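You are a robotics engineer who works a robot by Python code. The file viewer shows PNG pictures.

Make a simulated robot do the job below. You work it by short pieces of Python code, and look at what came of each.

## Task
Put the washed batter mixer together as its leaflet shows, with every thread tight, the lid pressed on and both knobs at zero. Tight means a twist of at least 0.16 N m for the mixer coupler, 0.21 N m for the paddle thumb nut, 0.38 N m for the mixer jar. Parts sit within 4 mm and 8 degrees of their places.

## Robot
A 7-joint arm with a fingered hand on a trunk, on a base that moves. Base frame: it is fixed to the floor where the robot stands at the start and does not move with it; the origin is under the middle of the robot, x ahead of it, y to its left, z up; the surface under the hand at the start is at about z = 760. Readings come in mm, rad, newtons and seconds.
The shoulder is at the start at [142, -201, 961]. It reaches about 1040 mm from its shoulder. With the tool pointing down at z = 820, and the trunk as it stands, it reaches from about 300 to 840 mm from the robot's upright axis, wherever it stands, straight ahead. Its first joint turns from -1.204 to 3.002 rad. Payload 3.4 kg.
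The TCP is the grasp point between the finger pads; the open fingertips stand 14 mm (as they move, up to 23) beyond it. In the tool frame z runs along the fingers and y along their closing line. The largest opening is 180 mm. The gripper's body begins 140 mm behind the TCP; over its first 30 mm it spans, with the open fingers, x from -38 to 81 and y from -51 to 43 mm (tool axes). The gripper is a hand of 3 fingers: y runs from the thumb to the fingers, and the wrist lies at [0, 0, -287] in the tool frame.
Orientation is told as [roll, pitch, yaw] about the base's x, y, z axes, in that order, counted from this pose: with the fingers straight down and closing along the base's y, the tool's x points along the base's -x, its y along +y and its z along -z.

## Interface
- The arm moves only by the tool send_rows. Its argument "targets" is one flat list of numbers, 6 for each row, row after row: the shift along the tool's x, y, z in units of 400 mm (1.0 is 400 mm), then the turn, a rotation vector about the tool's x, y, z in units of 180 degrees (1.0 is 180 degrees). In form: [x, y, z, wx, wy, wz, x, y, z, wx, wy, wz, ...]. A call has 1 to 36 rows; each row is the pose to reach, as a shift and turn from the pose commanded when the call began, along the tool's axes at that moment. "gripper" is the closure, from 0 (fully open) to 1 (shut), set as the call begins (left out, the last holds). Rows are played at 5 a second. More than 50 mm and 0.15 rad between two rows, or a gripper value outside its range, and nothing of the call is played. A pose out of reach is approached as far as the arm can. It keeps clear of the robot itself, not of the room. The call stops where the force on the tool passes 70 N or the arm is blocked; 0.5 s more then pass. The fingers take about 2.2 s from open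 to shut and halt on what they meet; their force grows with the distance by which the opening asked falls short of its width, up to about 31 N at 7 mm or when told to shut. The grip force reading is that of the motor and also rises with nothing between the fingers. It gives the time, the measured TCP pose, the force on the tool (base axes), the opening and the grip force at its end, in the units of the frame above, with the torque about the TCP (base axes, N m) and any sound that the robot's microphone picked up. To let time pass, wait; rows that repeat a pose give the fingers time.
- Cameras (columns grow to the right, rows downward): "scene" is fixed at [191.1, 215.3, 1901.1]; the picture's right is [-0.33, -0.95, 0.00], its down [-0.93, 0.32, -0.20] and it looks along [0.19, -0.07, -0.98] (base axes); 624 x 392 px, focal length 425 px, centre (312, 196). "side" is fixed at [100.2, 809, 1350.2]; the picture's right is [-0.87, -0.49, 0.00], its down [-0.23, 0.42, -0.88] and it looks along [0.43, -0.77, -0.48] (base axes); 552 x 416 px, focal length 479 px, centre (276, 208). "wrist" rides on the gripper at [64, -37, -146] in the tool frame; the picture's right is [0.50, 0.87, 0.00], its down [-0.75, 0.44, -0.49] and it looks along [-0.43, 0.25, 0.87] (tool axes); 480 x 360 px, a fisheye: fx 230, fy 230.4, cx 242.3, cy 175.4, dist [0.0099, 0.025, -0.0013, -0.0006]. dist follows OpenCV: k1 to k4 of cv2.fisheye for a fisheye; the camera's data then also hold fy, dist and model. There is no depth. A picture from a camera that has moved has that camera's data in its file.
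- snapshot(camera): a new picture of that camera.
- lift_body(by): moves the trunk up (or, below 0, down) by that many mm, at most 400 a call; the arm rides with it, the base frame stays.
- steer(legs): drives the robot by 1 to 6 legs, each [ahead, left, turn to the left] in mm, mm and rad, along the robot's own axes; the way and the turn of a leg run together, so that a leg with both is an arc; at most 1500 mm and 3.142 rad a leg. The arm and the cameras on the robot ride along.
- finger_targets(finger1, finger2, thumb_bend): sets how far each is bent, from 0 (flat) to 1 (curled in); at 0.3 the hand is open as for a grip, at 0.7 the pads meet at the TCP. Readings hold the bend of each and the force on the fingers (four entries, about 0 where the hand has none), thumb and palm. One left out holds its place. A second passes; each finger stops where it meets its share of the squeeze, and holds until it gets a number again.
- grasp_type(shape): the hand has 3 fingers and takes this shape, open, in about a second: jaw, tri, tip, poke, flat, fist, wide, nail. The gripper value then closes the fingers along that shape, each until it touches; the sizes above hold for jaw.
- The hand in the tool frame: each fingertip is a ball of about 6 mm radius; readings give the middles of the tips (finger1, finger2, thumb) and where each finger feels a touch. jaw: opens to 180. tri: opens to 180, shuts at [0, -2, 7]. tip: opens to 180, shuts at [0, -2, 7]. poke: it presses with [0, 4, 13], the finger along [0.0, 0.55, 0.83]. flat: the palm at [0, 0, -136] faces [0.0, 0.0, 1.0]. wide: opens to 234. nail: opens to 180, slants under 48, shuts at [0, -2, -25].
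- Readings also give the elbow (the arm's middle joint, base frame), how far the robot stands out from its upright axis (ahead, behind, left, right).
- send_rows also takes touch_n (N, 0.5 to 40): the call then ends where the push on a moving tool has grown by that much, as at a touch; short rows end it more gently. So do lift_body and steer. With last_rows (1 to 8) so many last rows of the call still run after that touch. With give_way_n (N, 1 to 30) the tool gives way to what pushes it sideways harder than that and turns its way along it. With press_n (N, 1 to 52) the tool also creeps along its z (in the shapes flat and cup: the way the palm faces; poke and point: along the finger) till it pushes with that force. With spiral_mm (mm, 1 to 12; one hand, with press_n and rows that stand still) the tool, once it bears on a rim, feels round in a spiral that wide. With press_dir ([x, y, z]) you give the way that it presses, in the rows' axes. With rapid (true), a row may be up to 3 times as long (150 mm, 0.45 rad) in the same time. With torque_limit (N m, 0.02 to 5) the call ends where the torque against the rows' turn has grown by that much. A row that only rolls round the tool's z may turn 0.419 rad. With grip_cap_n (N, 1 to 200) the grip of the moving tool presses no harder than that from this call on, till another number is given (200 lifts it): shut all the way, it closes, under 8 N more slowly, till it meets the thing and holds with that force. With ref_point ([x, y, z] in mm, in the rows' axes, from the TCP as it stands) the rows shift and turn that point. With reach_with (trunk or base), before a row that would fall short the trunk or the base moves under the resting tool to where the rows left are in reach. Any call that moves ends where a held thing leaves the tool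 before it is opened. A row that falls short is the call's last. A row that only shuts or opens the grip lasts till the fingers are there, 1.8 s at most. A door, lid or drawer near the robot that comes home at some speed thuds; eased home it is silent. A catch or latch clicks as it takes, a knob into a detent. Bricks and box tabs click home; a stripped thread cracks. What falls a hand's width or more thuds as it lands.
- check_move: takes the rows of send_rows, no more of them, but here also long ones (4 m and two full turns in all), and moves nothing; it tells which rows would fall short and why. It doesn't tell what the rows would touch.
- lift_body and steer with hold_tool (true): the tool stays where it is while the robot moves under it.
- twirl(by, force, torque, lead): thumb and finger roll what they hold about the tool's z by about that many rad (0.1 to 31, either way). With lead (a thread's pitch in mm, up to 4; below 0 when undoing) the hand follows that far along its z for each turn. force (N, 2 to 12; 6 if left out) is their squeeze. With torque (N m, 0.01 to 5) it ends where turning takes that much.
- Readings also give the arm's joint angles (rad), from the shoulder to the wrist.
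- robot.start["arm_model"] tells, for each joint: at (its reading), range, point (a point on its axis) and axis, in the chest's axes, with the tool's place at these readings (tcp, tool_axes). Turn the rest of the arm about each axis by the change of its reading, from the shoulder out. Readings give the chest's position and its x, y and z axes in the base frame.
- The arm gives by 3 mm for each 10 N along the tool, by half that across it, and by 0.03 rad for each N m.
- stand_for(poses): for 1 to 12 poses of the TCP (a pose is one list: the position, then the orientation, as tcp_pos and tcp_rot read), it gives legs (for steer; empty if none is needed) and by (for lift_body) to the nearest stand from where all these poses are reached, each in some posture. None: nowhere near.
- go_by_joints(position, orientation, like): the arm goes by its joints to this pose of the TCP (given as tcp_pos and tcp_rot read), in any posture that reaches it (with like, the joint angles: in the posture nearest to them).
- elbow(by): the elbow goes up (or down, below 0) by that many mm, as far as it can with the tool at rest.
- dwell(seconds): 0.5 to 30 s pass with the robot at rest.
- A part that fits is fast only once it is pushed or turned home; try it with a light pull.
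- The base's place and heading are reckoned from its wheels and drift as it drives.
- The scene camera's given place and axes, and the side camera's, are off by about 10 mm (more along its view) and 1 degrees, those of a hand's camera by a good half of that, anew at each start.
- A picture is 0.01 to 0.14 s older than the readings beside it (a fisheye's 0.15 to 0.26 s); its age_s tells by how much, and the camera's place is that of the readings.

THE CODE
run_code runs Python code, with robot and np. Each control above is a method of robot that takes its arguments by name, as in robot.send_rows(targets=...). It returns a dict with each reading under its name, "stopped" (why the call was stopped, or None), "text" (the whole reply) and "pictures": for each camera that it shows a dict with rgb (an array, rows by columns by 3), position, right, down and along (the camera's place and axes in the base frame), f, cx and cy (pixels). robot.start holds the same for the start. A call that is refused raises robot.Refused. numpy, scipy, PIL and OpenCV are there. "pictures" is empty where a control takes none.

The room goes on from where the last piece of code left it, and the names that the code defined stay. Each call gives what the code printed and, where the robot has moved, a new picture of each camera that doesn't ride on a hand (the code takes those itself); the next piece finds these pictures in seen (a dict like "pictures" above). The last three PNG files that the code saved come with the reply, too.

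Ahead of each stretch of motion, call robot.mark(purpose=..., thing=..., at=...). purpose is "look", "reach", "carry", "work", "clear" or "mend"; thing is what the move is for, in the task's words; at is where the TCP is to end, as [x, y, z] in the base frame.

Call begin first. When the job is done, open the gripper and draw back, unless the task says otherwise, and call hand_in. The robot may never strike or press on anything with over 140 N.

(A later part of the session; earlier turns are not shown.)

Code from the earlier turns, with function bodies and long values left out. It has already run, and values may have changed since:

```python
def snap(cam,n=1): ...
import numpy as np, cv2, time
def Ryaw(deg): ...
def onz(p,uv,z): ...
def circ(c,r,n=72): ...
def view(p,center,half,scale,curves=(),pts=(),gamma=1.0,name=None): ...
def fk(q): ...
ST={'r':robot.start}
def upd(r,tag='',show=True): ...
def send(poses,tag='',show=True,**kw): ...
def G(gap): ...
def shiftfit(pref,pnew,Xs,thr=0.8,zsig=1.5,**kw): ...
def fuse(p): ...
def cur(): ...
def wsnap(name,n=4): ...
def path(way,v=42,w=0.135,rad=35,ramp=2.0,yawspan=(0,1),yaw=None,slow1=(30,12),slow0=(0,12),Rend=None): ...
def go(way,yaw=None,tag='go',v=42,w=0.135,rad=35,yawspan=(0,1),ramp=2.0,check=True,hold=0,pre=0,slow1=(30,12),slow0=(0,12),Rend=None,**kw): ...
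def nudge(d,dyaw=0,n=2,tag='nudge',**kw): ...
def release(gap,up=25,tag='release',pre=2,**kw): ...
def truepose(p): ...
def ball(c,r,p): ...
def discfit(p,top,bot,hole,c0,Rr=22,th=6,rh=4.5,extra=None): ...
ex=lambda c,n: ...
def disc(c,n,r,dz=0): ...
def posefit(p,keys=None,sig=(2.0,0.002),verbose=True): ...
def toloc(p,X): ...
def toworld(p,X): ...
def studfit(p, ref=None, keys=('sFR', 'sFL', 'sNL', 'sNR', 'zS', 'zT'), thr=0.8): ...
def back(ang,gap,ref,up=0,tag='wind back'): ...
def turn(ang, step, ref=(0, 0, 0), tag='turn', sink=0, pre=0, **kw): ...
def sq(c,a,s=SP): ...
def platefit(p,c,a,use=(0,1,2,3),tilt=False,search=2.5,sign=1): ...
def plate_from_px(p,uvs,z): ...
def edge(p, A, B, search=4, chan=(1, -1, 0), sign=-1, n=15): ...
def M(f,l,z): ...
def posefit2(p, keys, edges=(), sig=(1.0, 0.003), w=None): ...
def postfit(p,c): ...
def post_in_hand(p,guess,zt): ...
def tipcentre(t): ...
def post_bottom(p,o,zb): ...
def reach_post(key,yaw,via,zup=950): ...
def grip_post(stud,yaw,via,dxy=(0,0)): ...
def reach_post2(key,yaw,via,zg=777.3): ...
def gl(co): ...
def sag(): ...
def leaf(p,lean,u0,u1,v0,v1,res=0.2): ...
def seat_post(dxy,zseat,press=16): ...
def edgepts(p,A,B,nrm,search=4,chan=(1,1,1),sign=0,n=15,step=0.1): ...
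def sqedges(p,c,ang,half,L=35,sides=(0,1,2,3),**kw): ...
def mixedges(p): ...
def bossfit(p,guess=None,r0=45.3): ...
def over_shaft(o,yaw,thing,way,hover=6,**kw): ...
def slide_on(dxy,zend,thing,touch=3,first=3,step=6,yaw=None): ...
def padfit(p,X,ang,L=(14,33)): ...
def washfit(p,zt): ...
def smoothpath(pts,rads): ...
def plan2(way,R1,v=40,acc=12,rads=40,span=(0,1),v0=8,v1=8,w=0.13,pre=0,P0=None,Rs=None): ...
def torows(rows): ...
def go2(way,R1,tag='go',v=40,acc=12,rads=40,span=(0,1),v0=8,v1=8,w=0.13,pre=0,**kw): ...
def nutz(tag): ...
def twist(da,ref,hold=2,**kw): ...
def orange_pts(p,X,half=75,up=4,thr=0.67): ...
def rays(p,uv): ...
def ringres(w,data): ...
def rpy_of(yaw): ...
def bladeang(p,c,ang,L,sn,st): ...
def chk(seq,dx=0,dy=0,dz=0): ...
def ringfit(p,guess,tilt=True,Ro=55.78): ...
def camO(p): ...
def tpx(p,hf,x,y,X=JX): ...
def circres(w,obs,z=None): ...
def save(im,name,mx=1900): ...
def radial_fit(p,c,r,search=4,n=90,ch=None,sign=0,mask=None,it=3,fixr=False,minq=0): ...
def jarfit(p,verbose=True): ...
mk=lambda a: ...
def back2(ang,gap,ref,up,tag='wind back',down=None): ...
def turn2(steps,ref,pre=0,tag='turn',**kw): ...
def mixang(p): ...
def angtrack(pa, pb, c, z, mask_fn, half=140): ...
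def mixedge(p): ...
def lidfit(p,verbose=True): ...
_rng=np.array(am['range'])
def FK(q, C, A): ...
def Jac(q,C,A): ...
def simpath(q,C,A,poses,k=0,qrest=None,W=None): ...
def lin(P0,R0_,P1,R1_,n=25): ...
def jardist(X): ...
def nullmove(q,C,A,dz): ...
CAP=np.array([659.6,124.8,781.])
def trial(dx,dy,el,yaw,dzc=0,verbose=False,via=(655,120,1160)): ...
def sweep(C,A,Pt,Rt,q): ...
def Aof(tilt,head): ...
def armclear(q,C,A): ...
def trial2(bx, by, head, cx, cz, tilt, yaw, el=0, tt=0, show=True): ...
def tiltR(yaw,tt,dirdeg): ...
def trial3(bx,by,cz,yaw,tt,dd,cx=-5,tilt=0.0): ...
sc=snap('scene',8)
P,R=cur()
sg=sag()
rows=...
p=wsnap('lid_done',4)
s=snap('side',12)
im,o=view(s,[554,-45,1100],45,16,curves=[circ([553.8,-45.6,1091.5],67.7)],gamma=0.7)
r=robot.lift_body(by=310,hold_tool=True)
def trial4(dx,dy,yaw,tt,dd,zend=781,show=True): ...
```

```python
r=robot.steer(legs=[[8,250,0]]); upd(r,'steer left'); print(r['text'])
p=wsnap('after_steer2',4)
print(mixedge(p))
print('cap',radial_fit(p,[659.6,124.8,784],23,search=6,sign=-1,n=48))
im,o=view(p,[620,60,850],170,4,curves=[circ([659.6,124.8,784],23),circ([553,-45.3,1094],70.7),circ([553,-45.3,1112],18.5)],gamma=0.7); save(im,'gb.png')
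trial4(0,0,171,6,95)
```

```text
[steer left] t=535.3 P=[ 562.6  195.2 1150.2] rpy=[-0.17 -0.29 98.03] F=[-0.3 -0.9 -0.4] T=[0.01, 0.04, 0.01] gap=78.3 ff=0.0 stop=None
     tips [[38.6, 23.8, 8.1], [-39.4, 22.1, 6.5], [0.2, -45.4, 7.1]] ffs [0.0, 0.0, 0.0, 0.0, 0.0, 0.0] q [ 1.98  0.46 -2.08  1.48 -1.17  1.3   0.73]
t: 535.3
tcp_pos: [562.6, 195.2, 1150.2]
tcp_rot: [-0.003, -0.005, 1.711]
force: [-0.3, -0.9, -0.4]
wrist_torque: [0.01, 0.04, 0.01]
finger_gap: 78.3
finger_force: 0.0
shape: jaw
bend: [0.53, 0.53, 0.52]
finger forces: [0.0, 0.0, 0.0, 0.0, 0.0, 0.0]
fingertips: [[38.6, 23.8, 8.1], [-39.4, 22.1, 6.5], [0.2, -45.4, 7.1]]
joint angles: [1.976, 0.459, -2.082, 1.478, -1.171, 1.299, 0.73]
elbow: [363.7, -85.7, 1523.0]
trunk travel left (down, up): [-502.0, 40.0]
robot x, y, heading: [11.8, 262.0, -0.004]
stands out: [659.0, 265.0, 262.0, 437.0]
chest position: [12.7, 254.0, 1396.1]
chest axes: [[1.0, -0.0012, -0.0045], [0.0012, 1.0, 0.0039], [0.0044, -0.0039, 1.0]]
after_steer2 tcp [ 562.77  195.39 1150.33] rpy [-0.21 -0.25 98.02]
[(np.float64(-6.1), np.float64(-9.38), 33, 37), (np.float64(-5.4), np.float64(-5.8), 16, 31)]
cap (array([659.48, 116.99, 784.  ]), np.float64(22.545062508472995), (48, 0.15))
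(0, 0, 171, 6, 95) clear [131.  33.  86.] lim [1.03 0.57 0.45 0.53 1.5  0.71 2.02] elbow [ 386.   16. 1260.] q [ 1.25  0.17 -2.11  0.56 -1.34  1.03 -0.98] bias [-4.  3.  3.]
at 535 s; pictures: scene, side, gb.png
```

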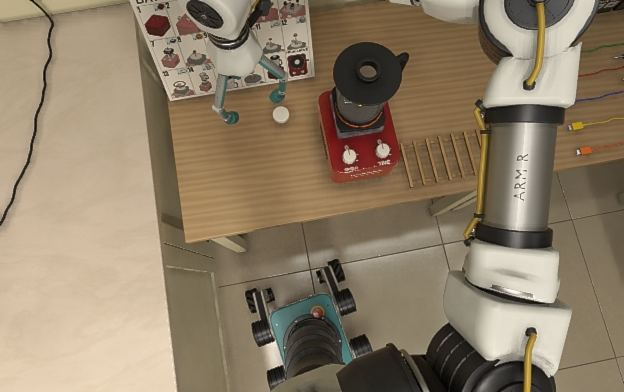

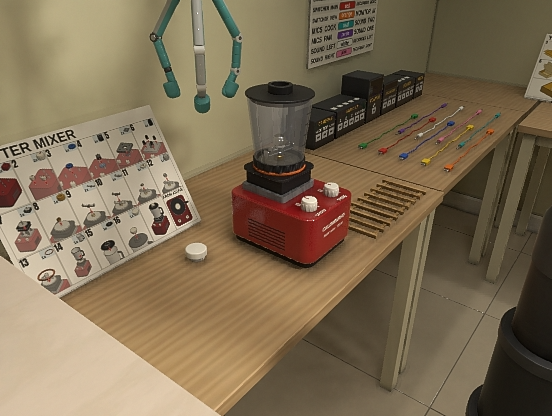

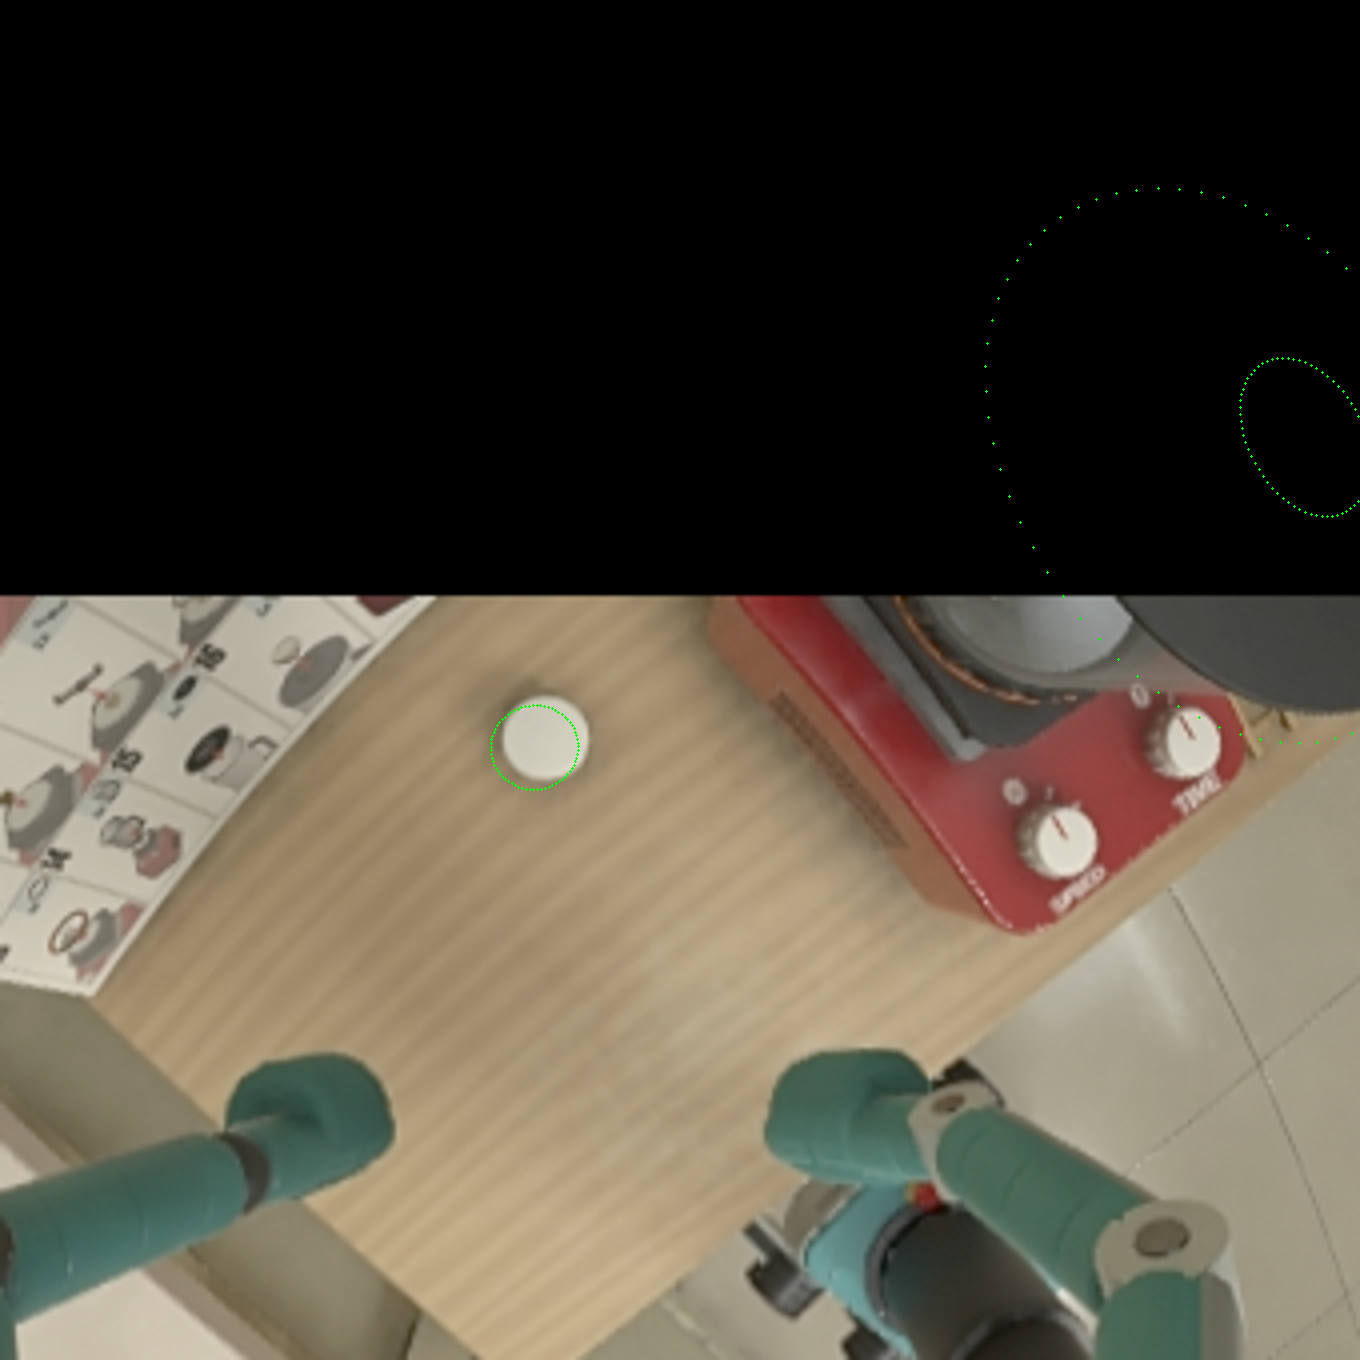

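```python
JAR=np.array([553.2,-53.0]); CAP=np.array([659.5,117.0,781.])
Rt=tiltR(171,6,95); zt=Rt[:,2]; print(zt)
cg=np.array([659.5,117.0,784.5])       # TCP at the grip: tip centres 7 mm lower, mid-flange
r=go2([tuple(cg-zt*190),tuple(cg-zt*48)],Rt,'to cap',v=38,acc=9,rads=70,v1=5,span=(0,0.7),gripper=G(70))
ST['yaw']=171
def nowclear():
    r_=ST['r']; C=np.array(r_['chest position']); A=r_['chest axes']; q=np.array(r_['joint angles'])
    b=FK(q,C,A)[0]-np.array(r_['tcp_pos']); return np.round(armclear(q,C-b,A)),r_['elbow'],r_['chest position']
print(nowclear())
p=wsnap('r_cap',4)
cf=radial_fit(p,[659.5,117,784],23,search=5,sign=-1,n=48); print('cap',cf)
im,o=view(p,cf[0],110,6,curves=[circ(cf[0],cf[1])],gamma=0.9); save(im,'gb.png')
s=snap('side',8); im,o=view(s,[560,0,1050],150,5,gamma=0.8); save(im,'gk1.png')
```

```text
[ 0.01 -0.1  -0.99]
[to cap] t=539.8 P=[659.8 125.4 833.3] rpy=[  5.9    1.55 171.14] F=[-0.3 -0.4  0.2] T=[0.01, 0.01, 0.01] gap=70.2 ff=0.0 stop=None
     tips [[36.2, 21.6, 7.2], [-35.8, 20.8, 7.0], [-0.2, -42.3, 6.9]] ffs [0.0, 0.0, 0.0, 0.0, 0.0, 0.1] q [ 1.36  0.25 -2.1   0.74 -1.38  1.07 -0.89]
     >> joints allow a turn about the tool's z of: [3.84, -2.094]
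(array([163.,  71.,  93.]), [391.3, -12.4, 1305.2], [13.4, 256.0, 1399.3])
r_cap tcp [659.41 125.14 833.15] rpy [  5.98   1.51 171.18]
cap (array([661.55, 123.45, 784.  ]), np.float64(22.125914447722224), (48, 0.19))
at 540 s; pictures: scene, side, gb.png, gk1.png
```

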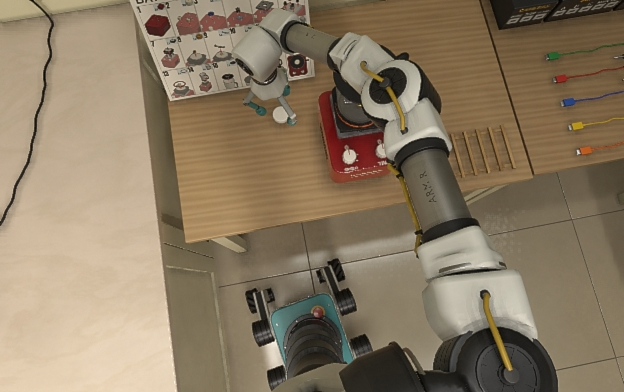

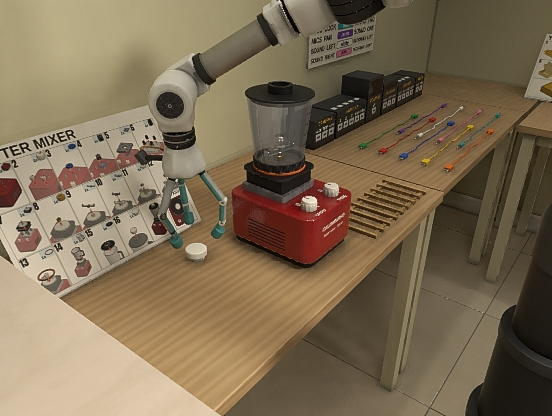

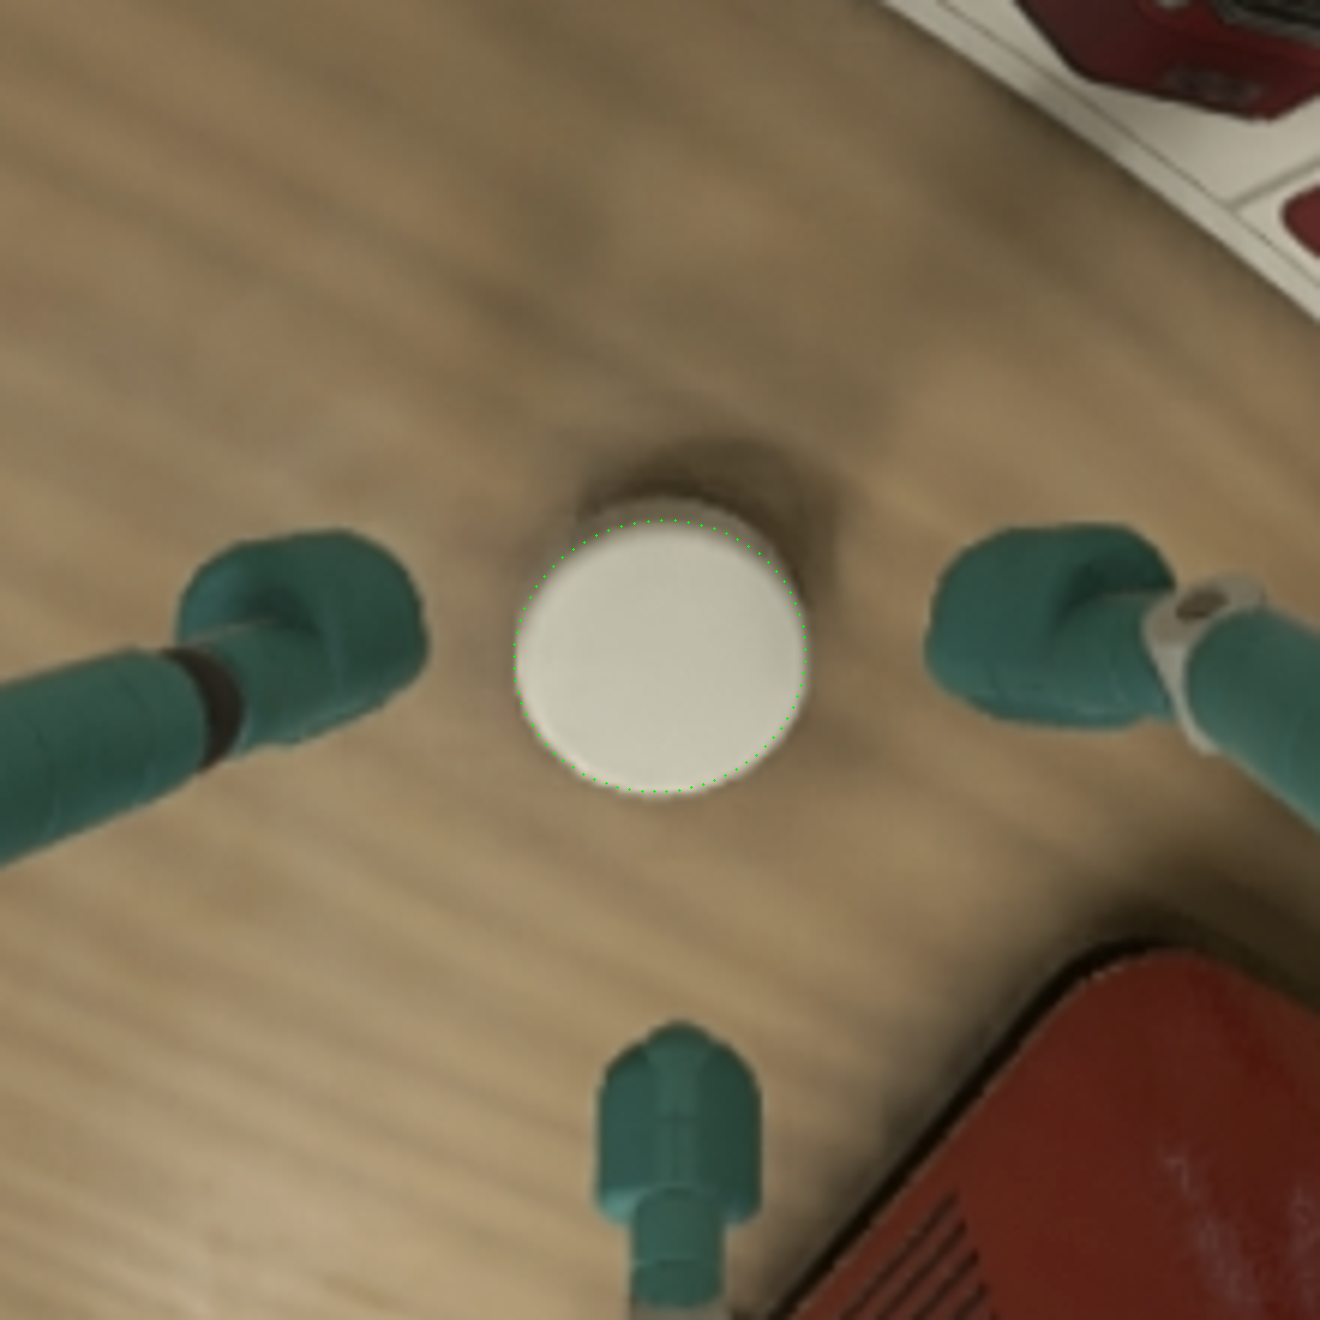

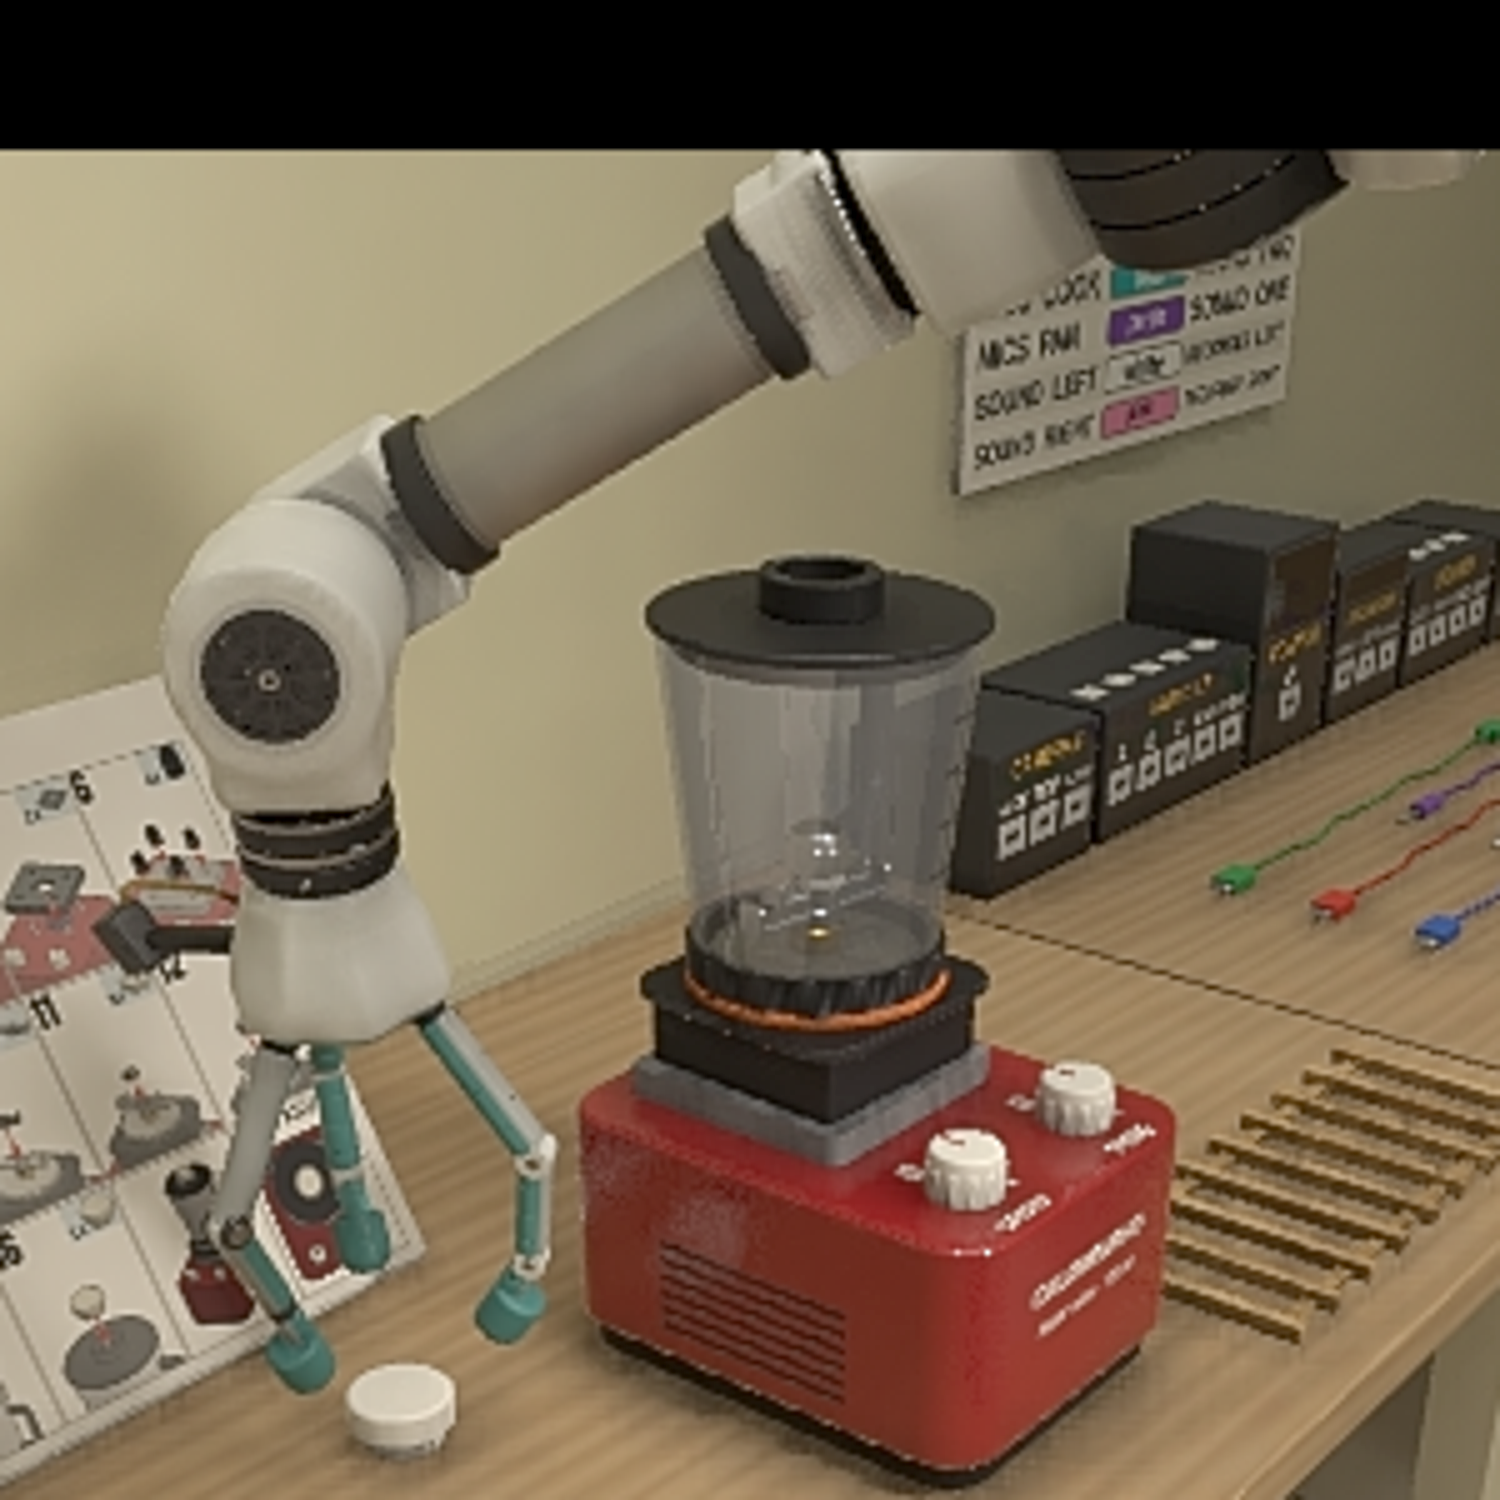

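```python
JAR=np.array([553.5,-46.5])
Rt=tiltR(171,4.5,95); zt=Rt[:,2]
tg=np.array([660.5,123.2,779.3])-Rt@np.array([0.2,1.5,7.0]); print(tg)
r=go2([tuple(tg+[0,1,25]),tuple(tg+[0,0,-0.7])],Rt,'down at cap',v=15,acc=5,rads=10,v0=6,v1=3,gripper=G(60))
print(nowclear())
p=wsnap('r_cap2',4)
for z in (782,784,786): print('cap',radial_fit(p,[660.5,123.2,z],22.6,search=4,sign=-1,n=48))
P,R=cur(); tips=np.array(r['fingertips'])@R.T+P; print(tips)
s=snap('side',12); im,o=view(s,[660,124,785],36,20,curves=[circ([659.6,124.8,784],23),circ([659.6,124.8,772],23)],pts=list(tips),gamma=1.0); save(im,'gk1.png')
im,o=view(p,[660.5,123.2,784],110,6,gamma=0.9); save(im,'gb.png')
```

```text
[660.49 125.26 786.16]
[down at cap] t=541.4 P=[660. 126. 785.] rpy=[  4.64   0.97 171.03] F=[-0.2 -0.6  0.9] T=[0.01, -0.01, 0.02] gap=58.8 ff=0.0 stop=None
     tips [[31.9, 18.0, 7.5], [-31.0, 18.4, 8.5], [-0.5, -37.3, 8.4]] ffs [0.0, 0.0, 0.0, 0.0, 0.0, 0.0] q [ 1.24  0.19 -2.07  0.55 -1.35  1.03 -1.01]
     >> joints allow a turn about the tool's z of: [4.014, -1.92]
(array([134.,  33.,  86.]), [384.2, 13.9, 1262.6], [13.3, 256.1, 1399.3])
r_cap2 tcp [660.16 126.04 784.6 ] rpy [  4.65   1.03 171.07]
cap (array([658.86, 124.56, 782.  ]), np.float64(22.45442923078105), (48, 0.2))
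cap (array([659.84, 125.05, 784.  ]), np.float64(22.147004588964435), (48, 0.2))
cap (array([660.82, 125.53, 786.  ]), np.float64(21.851278308604805), (48, 0.2))
[[688.9  102.75 779.15]
 [626.71 112.03 777.06]
 [665.54 162.14 773.2 ]]
at 541 s; pictures: scene, side, gk1.png, gb.png
```

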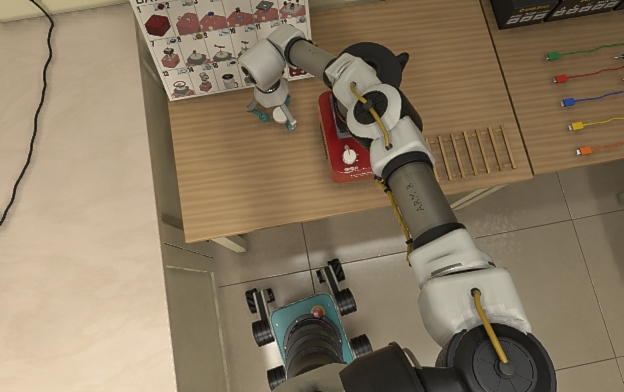

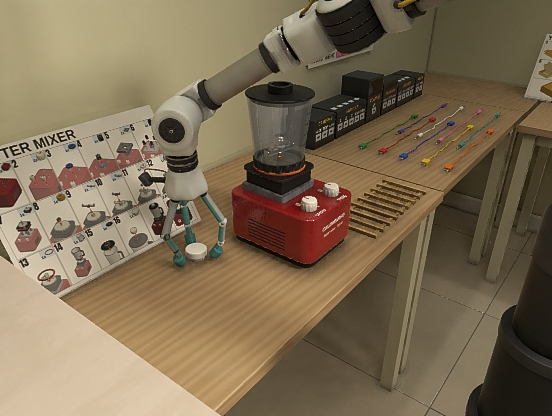

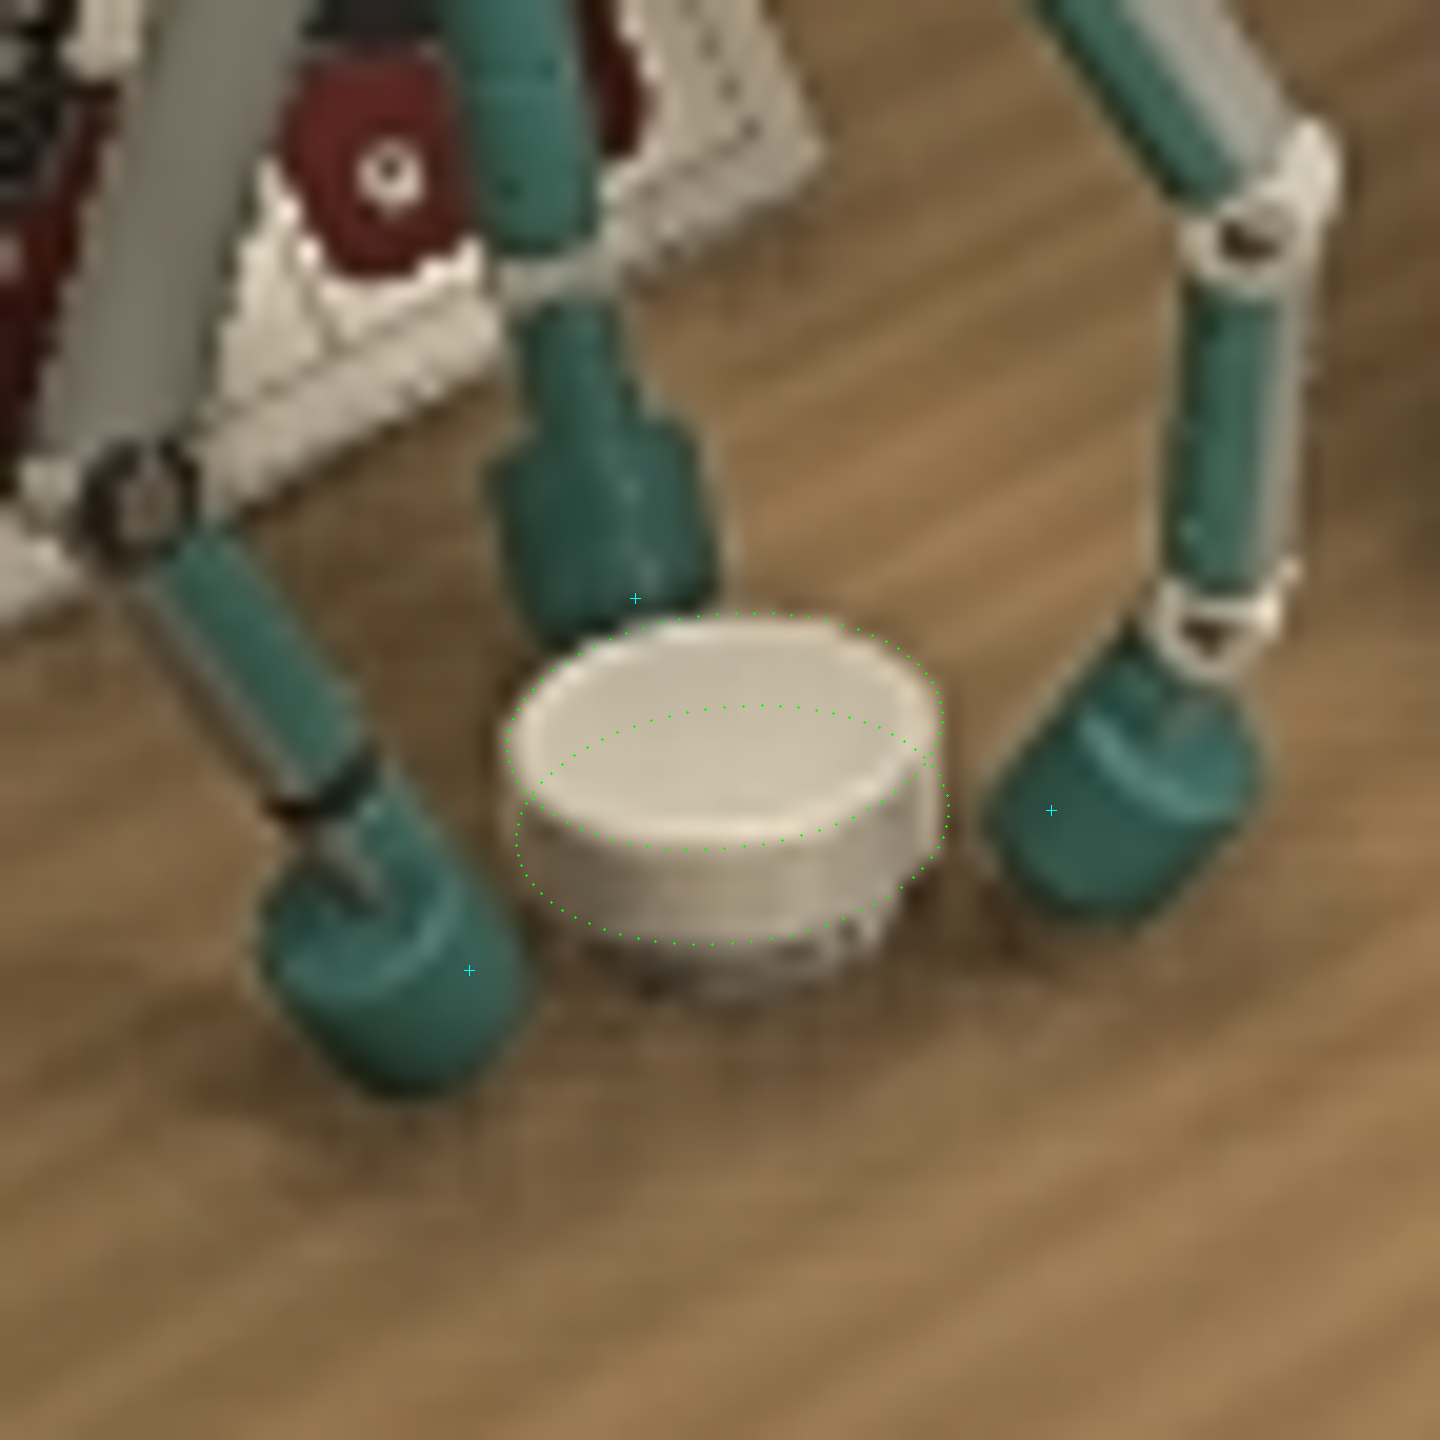

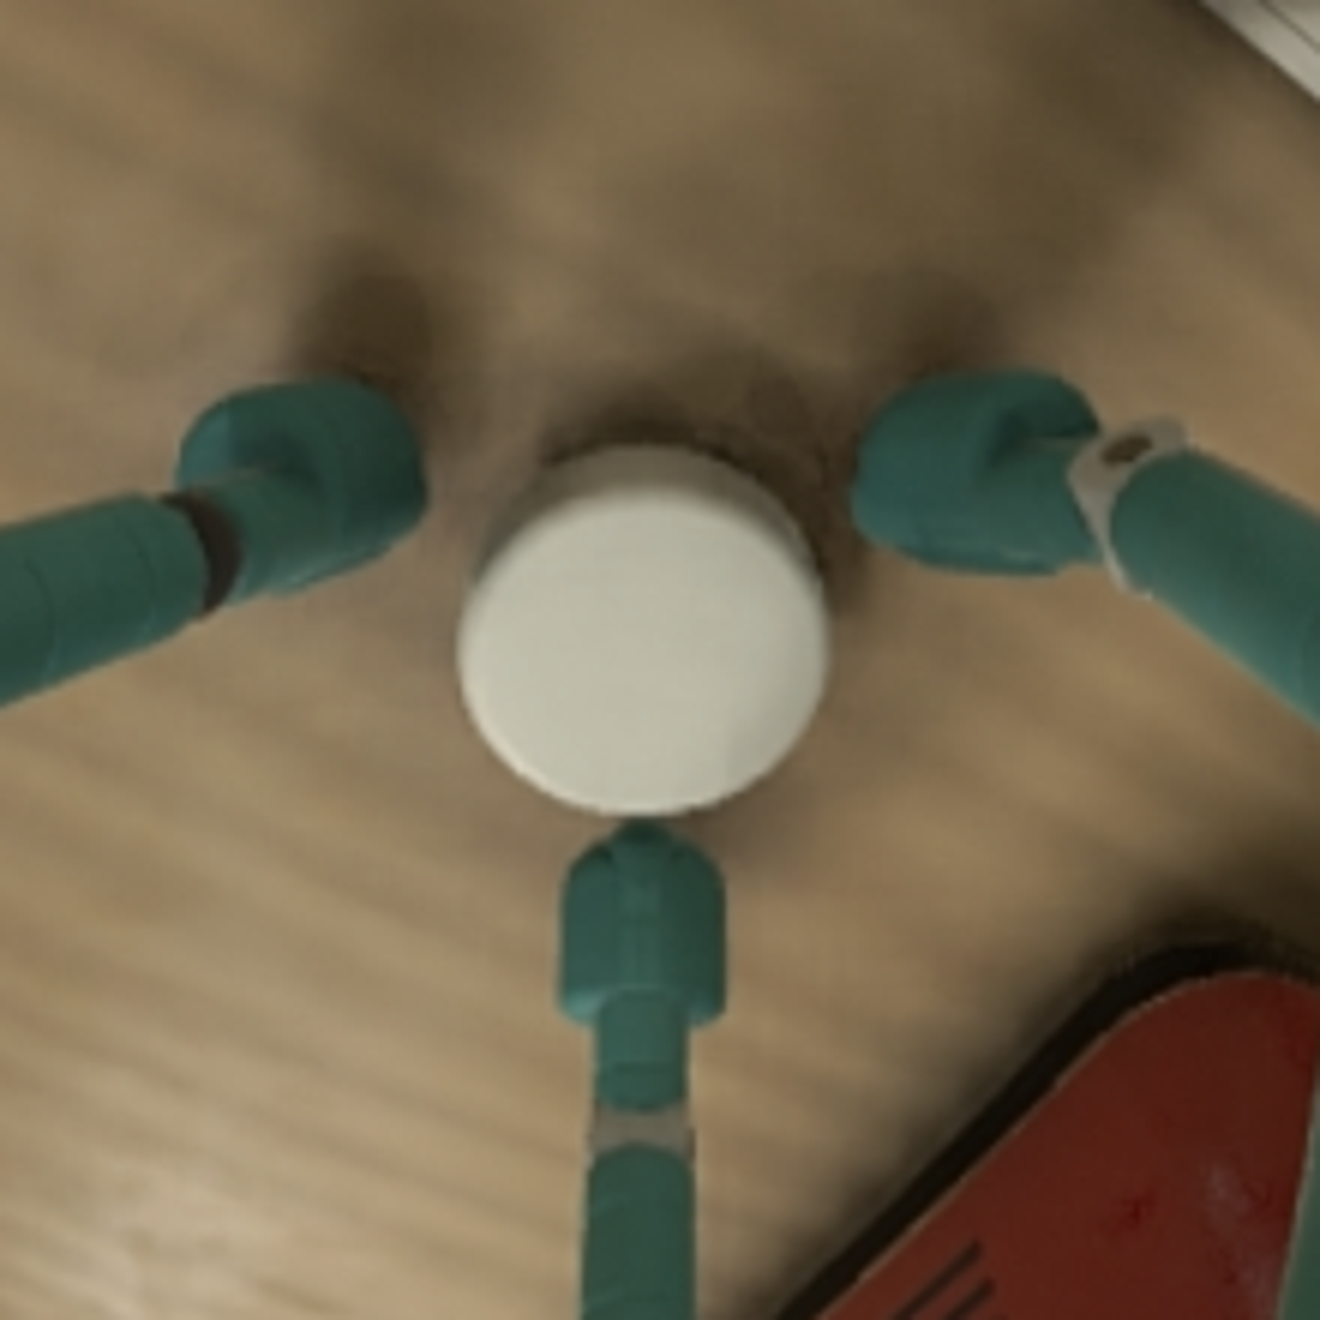

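```python
P,R=cur()
r=send([(P+[-0.3,0.5,1.0],R)]*2,'grip cap',gripper=1.0,grip_cap_n=9)
p=wsnap('g_cap',4)
P,R=cur(); print(np.array(r['fingertips'])@R.T+P, np.array(r['touch'])@R.T+P if r.get('touch') else None)
for z in (782,784,786): print('cap',radial_fit(p,[660,124.5,z],22.4,search=3,sign=-1,n=48))
s=snap('side',12); im,o=view(s,[660,124,785],36,20,curves=[circ([659.6,124.8,784],23),circ([659.6,124.8,772],23)],gamma=1.0); save(im,'gk1.png')
im,o=view(p,[660.5,123.2,784],110,6,gamma=0.9); save(im,'gb.png')
```

```text
[grip cap] t=542.5 P=[660.3 126.  785.6] rpy=[  4.64   0.97 171.03] F=[-0.6  0.5 -1. ] T=[0.0, 0.01, -0.03] gap=39.4 ff=8.6 stop=None
     tips [[25.1, 14.1, 7.4], [-21.7, 13.4, 7.2], [0.1, -24.9, 7.2]] ffs [3.9, 4.2, 0.0, 0.0, 4.3, 0.0] q [ 1.25  0.19 -2.07  0.56 -1.35  1.03 -1.  ]
     >> touch: [[21.1, 11.9, 6.5], [-18.0, 12.3, 8.2], [0.2, -21.1, 8.2]] | joints allow a turn about the tool's z of: [4.014, -1.92]
g_cap tcp [660.19 125.87 785.67] rpy [  4.64   1.03 171.04]
[[682.81 107.47 779.89]
 [636.7  115.46 779.19]
 [664.23 149.77 776.48]] [[679.2  110.33 780.54]
 [640.53 115.89 778.17]
 [663.74 145.93 775.8 ]]
cap (array([659.75, 123.15, 782.  ]), np.float64(22.364047455258277), (48, 0.27))
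cap (array([660.64, 123.65, 784.  ]), np.float64(22.024620876209692), (48, 0.23))
cap (array([661.61, 124.15, 786.  ]), np.float64(21.726993520173867), (48, 0.22))
at 542 s; pictures: scene, side, gk1.png, gb.png
```

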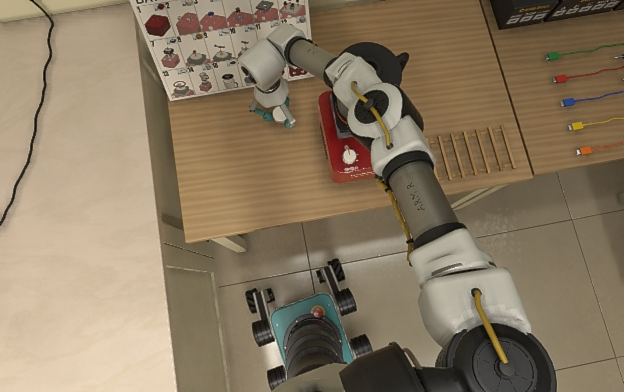

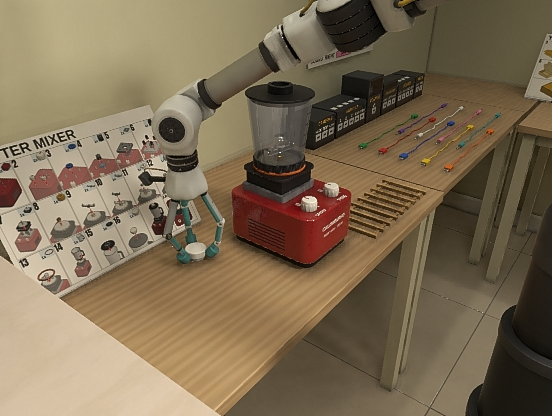

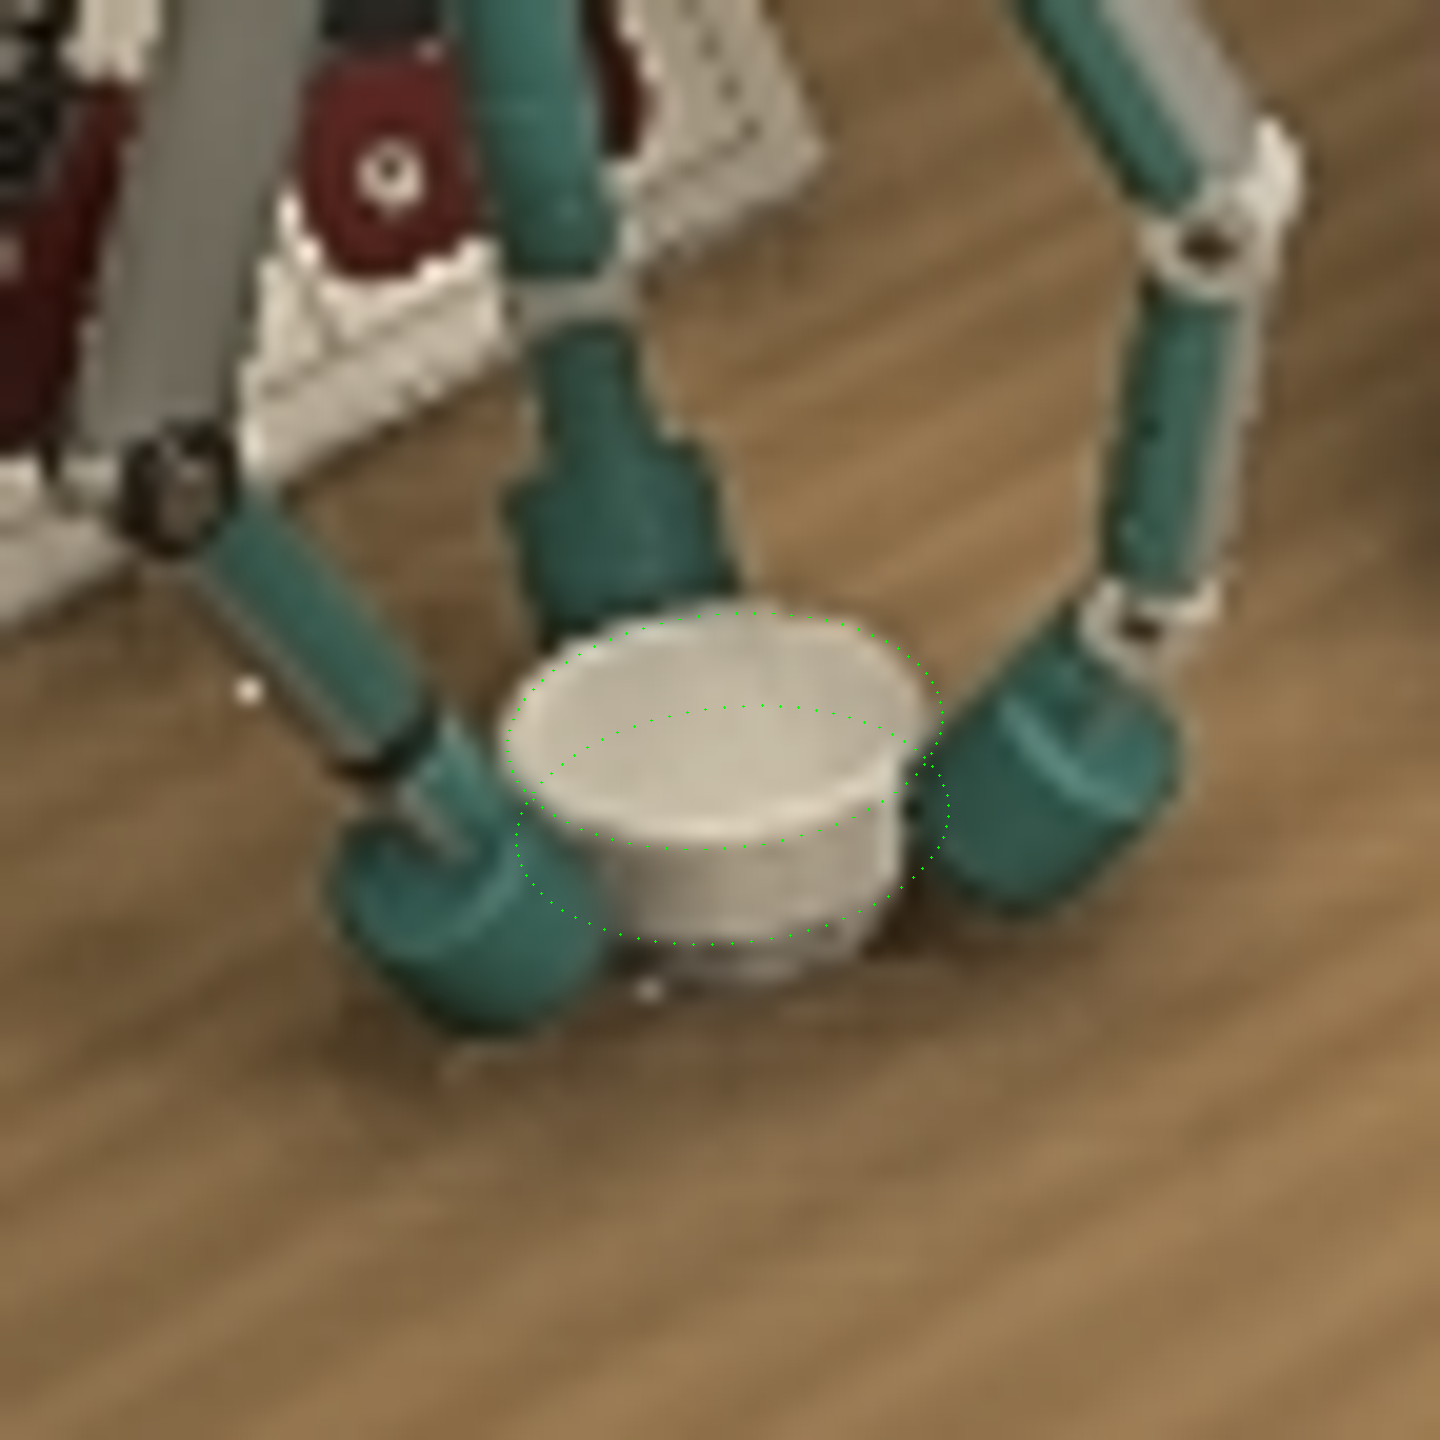

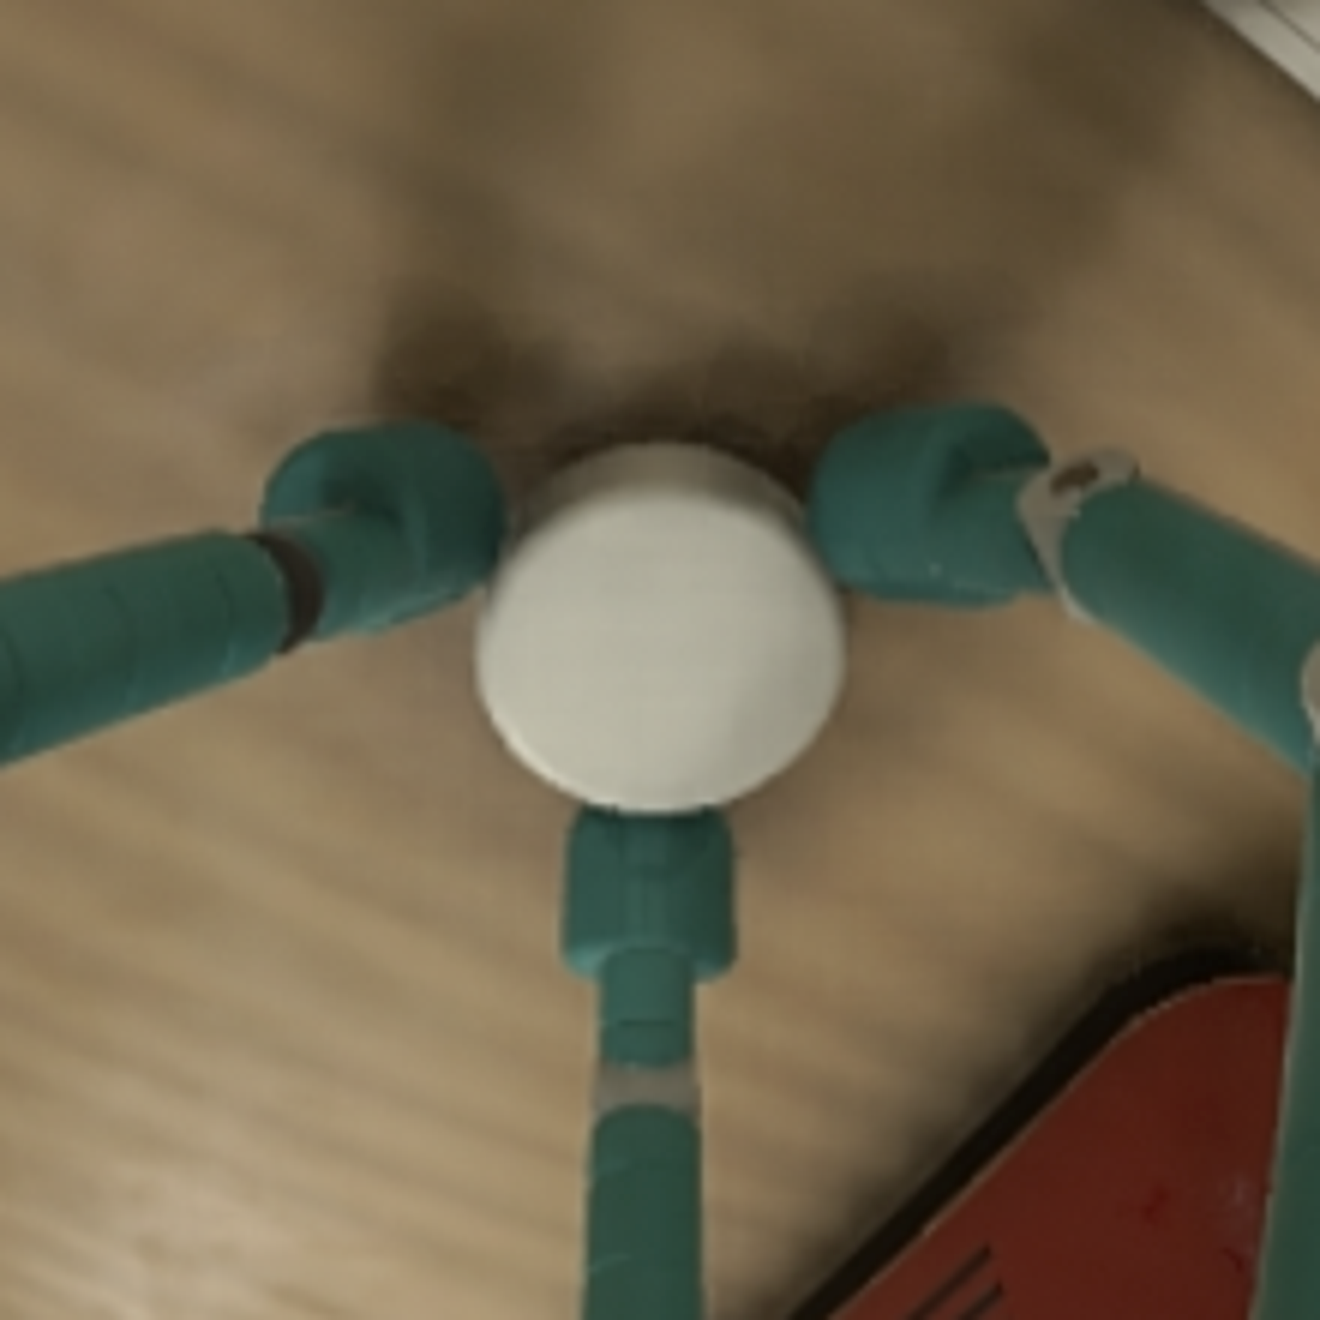

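```python
robot.mark(purpose="carry", thing="white cap", at=[554,-44,1126])
P,R=cur()
r=go2([(660.3,127,900),(655,122,1178),(554,-43.8,1178),(554,-43.8,1148)],Rt,'carry cap',v=40,acc=8,rads=55,v0=4,v1=3)
p=wsnap('h_cap',4); P,R=cur()
ld=radial_fit(p,[553.5,-46,1094],71,search=5,sign=1); print('lid',ld)
cf=radial_fit(p,P+[0.2,-2.2,-2.2],22.2,search=3,sign=-1,n=48); print('cap',cf,cf[0]-P)
im,o=view(p,[554,-46,1110],130,5,curves=[circ(ld[0],ld[1]),circ(cf[0],cf[1])],gamma=0.7); save(im,'gb.png')
s=snap('side',12); im,o=view(s,[554,-45,1125],36,20,gamma=0.7); save(im,'gk1.png')
```

```text
[carry cap] t=546.8 P=[ 553.1  -45.3 1148.4] rpy=[  4.3    0.97 171.09] F=[-0.3  0.5  0.3] T=[0.01, 0.02, 0.0] gap=39.0 ff=9.3 stop=None
     tips [[23.7, 13.7, 7.3], [-21.7, 13.4, 7.2], [0.1, -24.9, 7.2]] ffs [8.7, 8.3, 0.0, 0.0, 7.7, 0.0] q [ 2.    0.92 -2.09  1.56 -1.38  1.45 -0.85]
     >> touch: [[21.3, 12.8, 6.2], [-18.4, 12.7, 6.7], [1.1, -21.0, 8.6]] | joints allow a turn about the tool's z of: [3.84, -2.094]
h_cap tcp [ 553.03  -45.26 1148.42] rpy [  4.27   1.   171.26]
lid (array([ 553.98,  -49.02, 1094.  ]), np.float64(70.96558902589572), (90, 0.32))
cap (array([ 553.49,  -48.13, 1146.22]), np.float64(22.3642958009734), (48, 0.35)) [ 0.46 -2.87 -2.2 ]
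at 547 s; pictures: scene, side, gb.png, gk1.png
```

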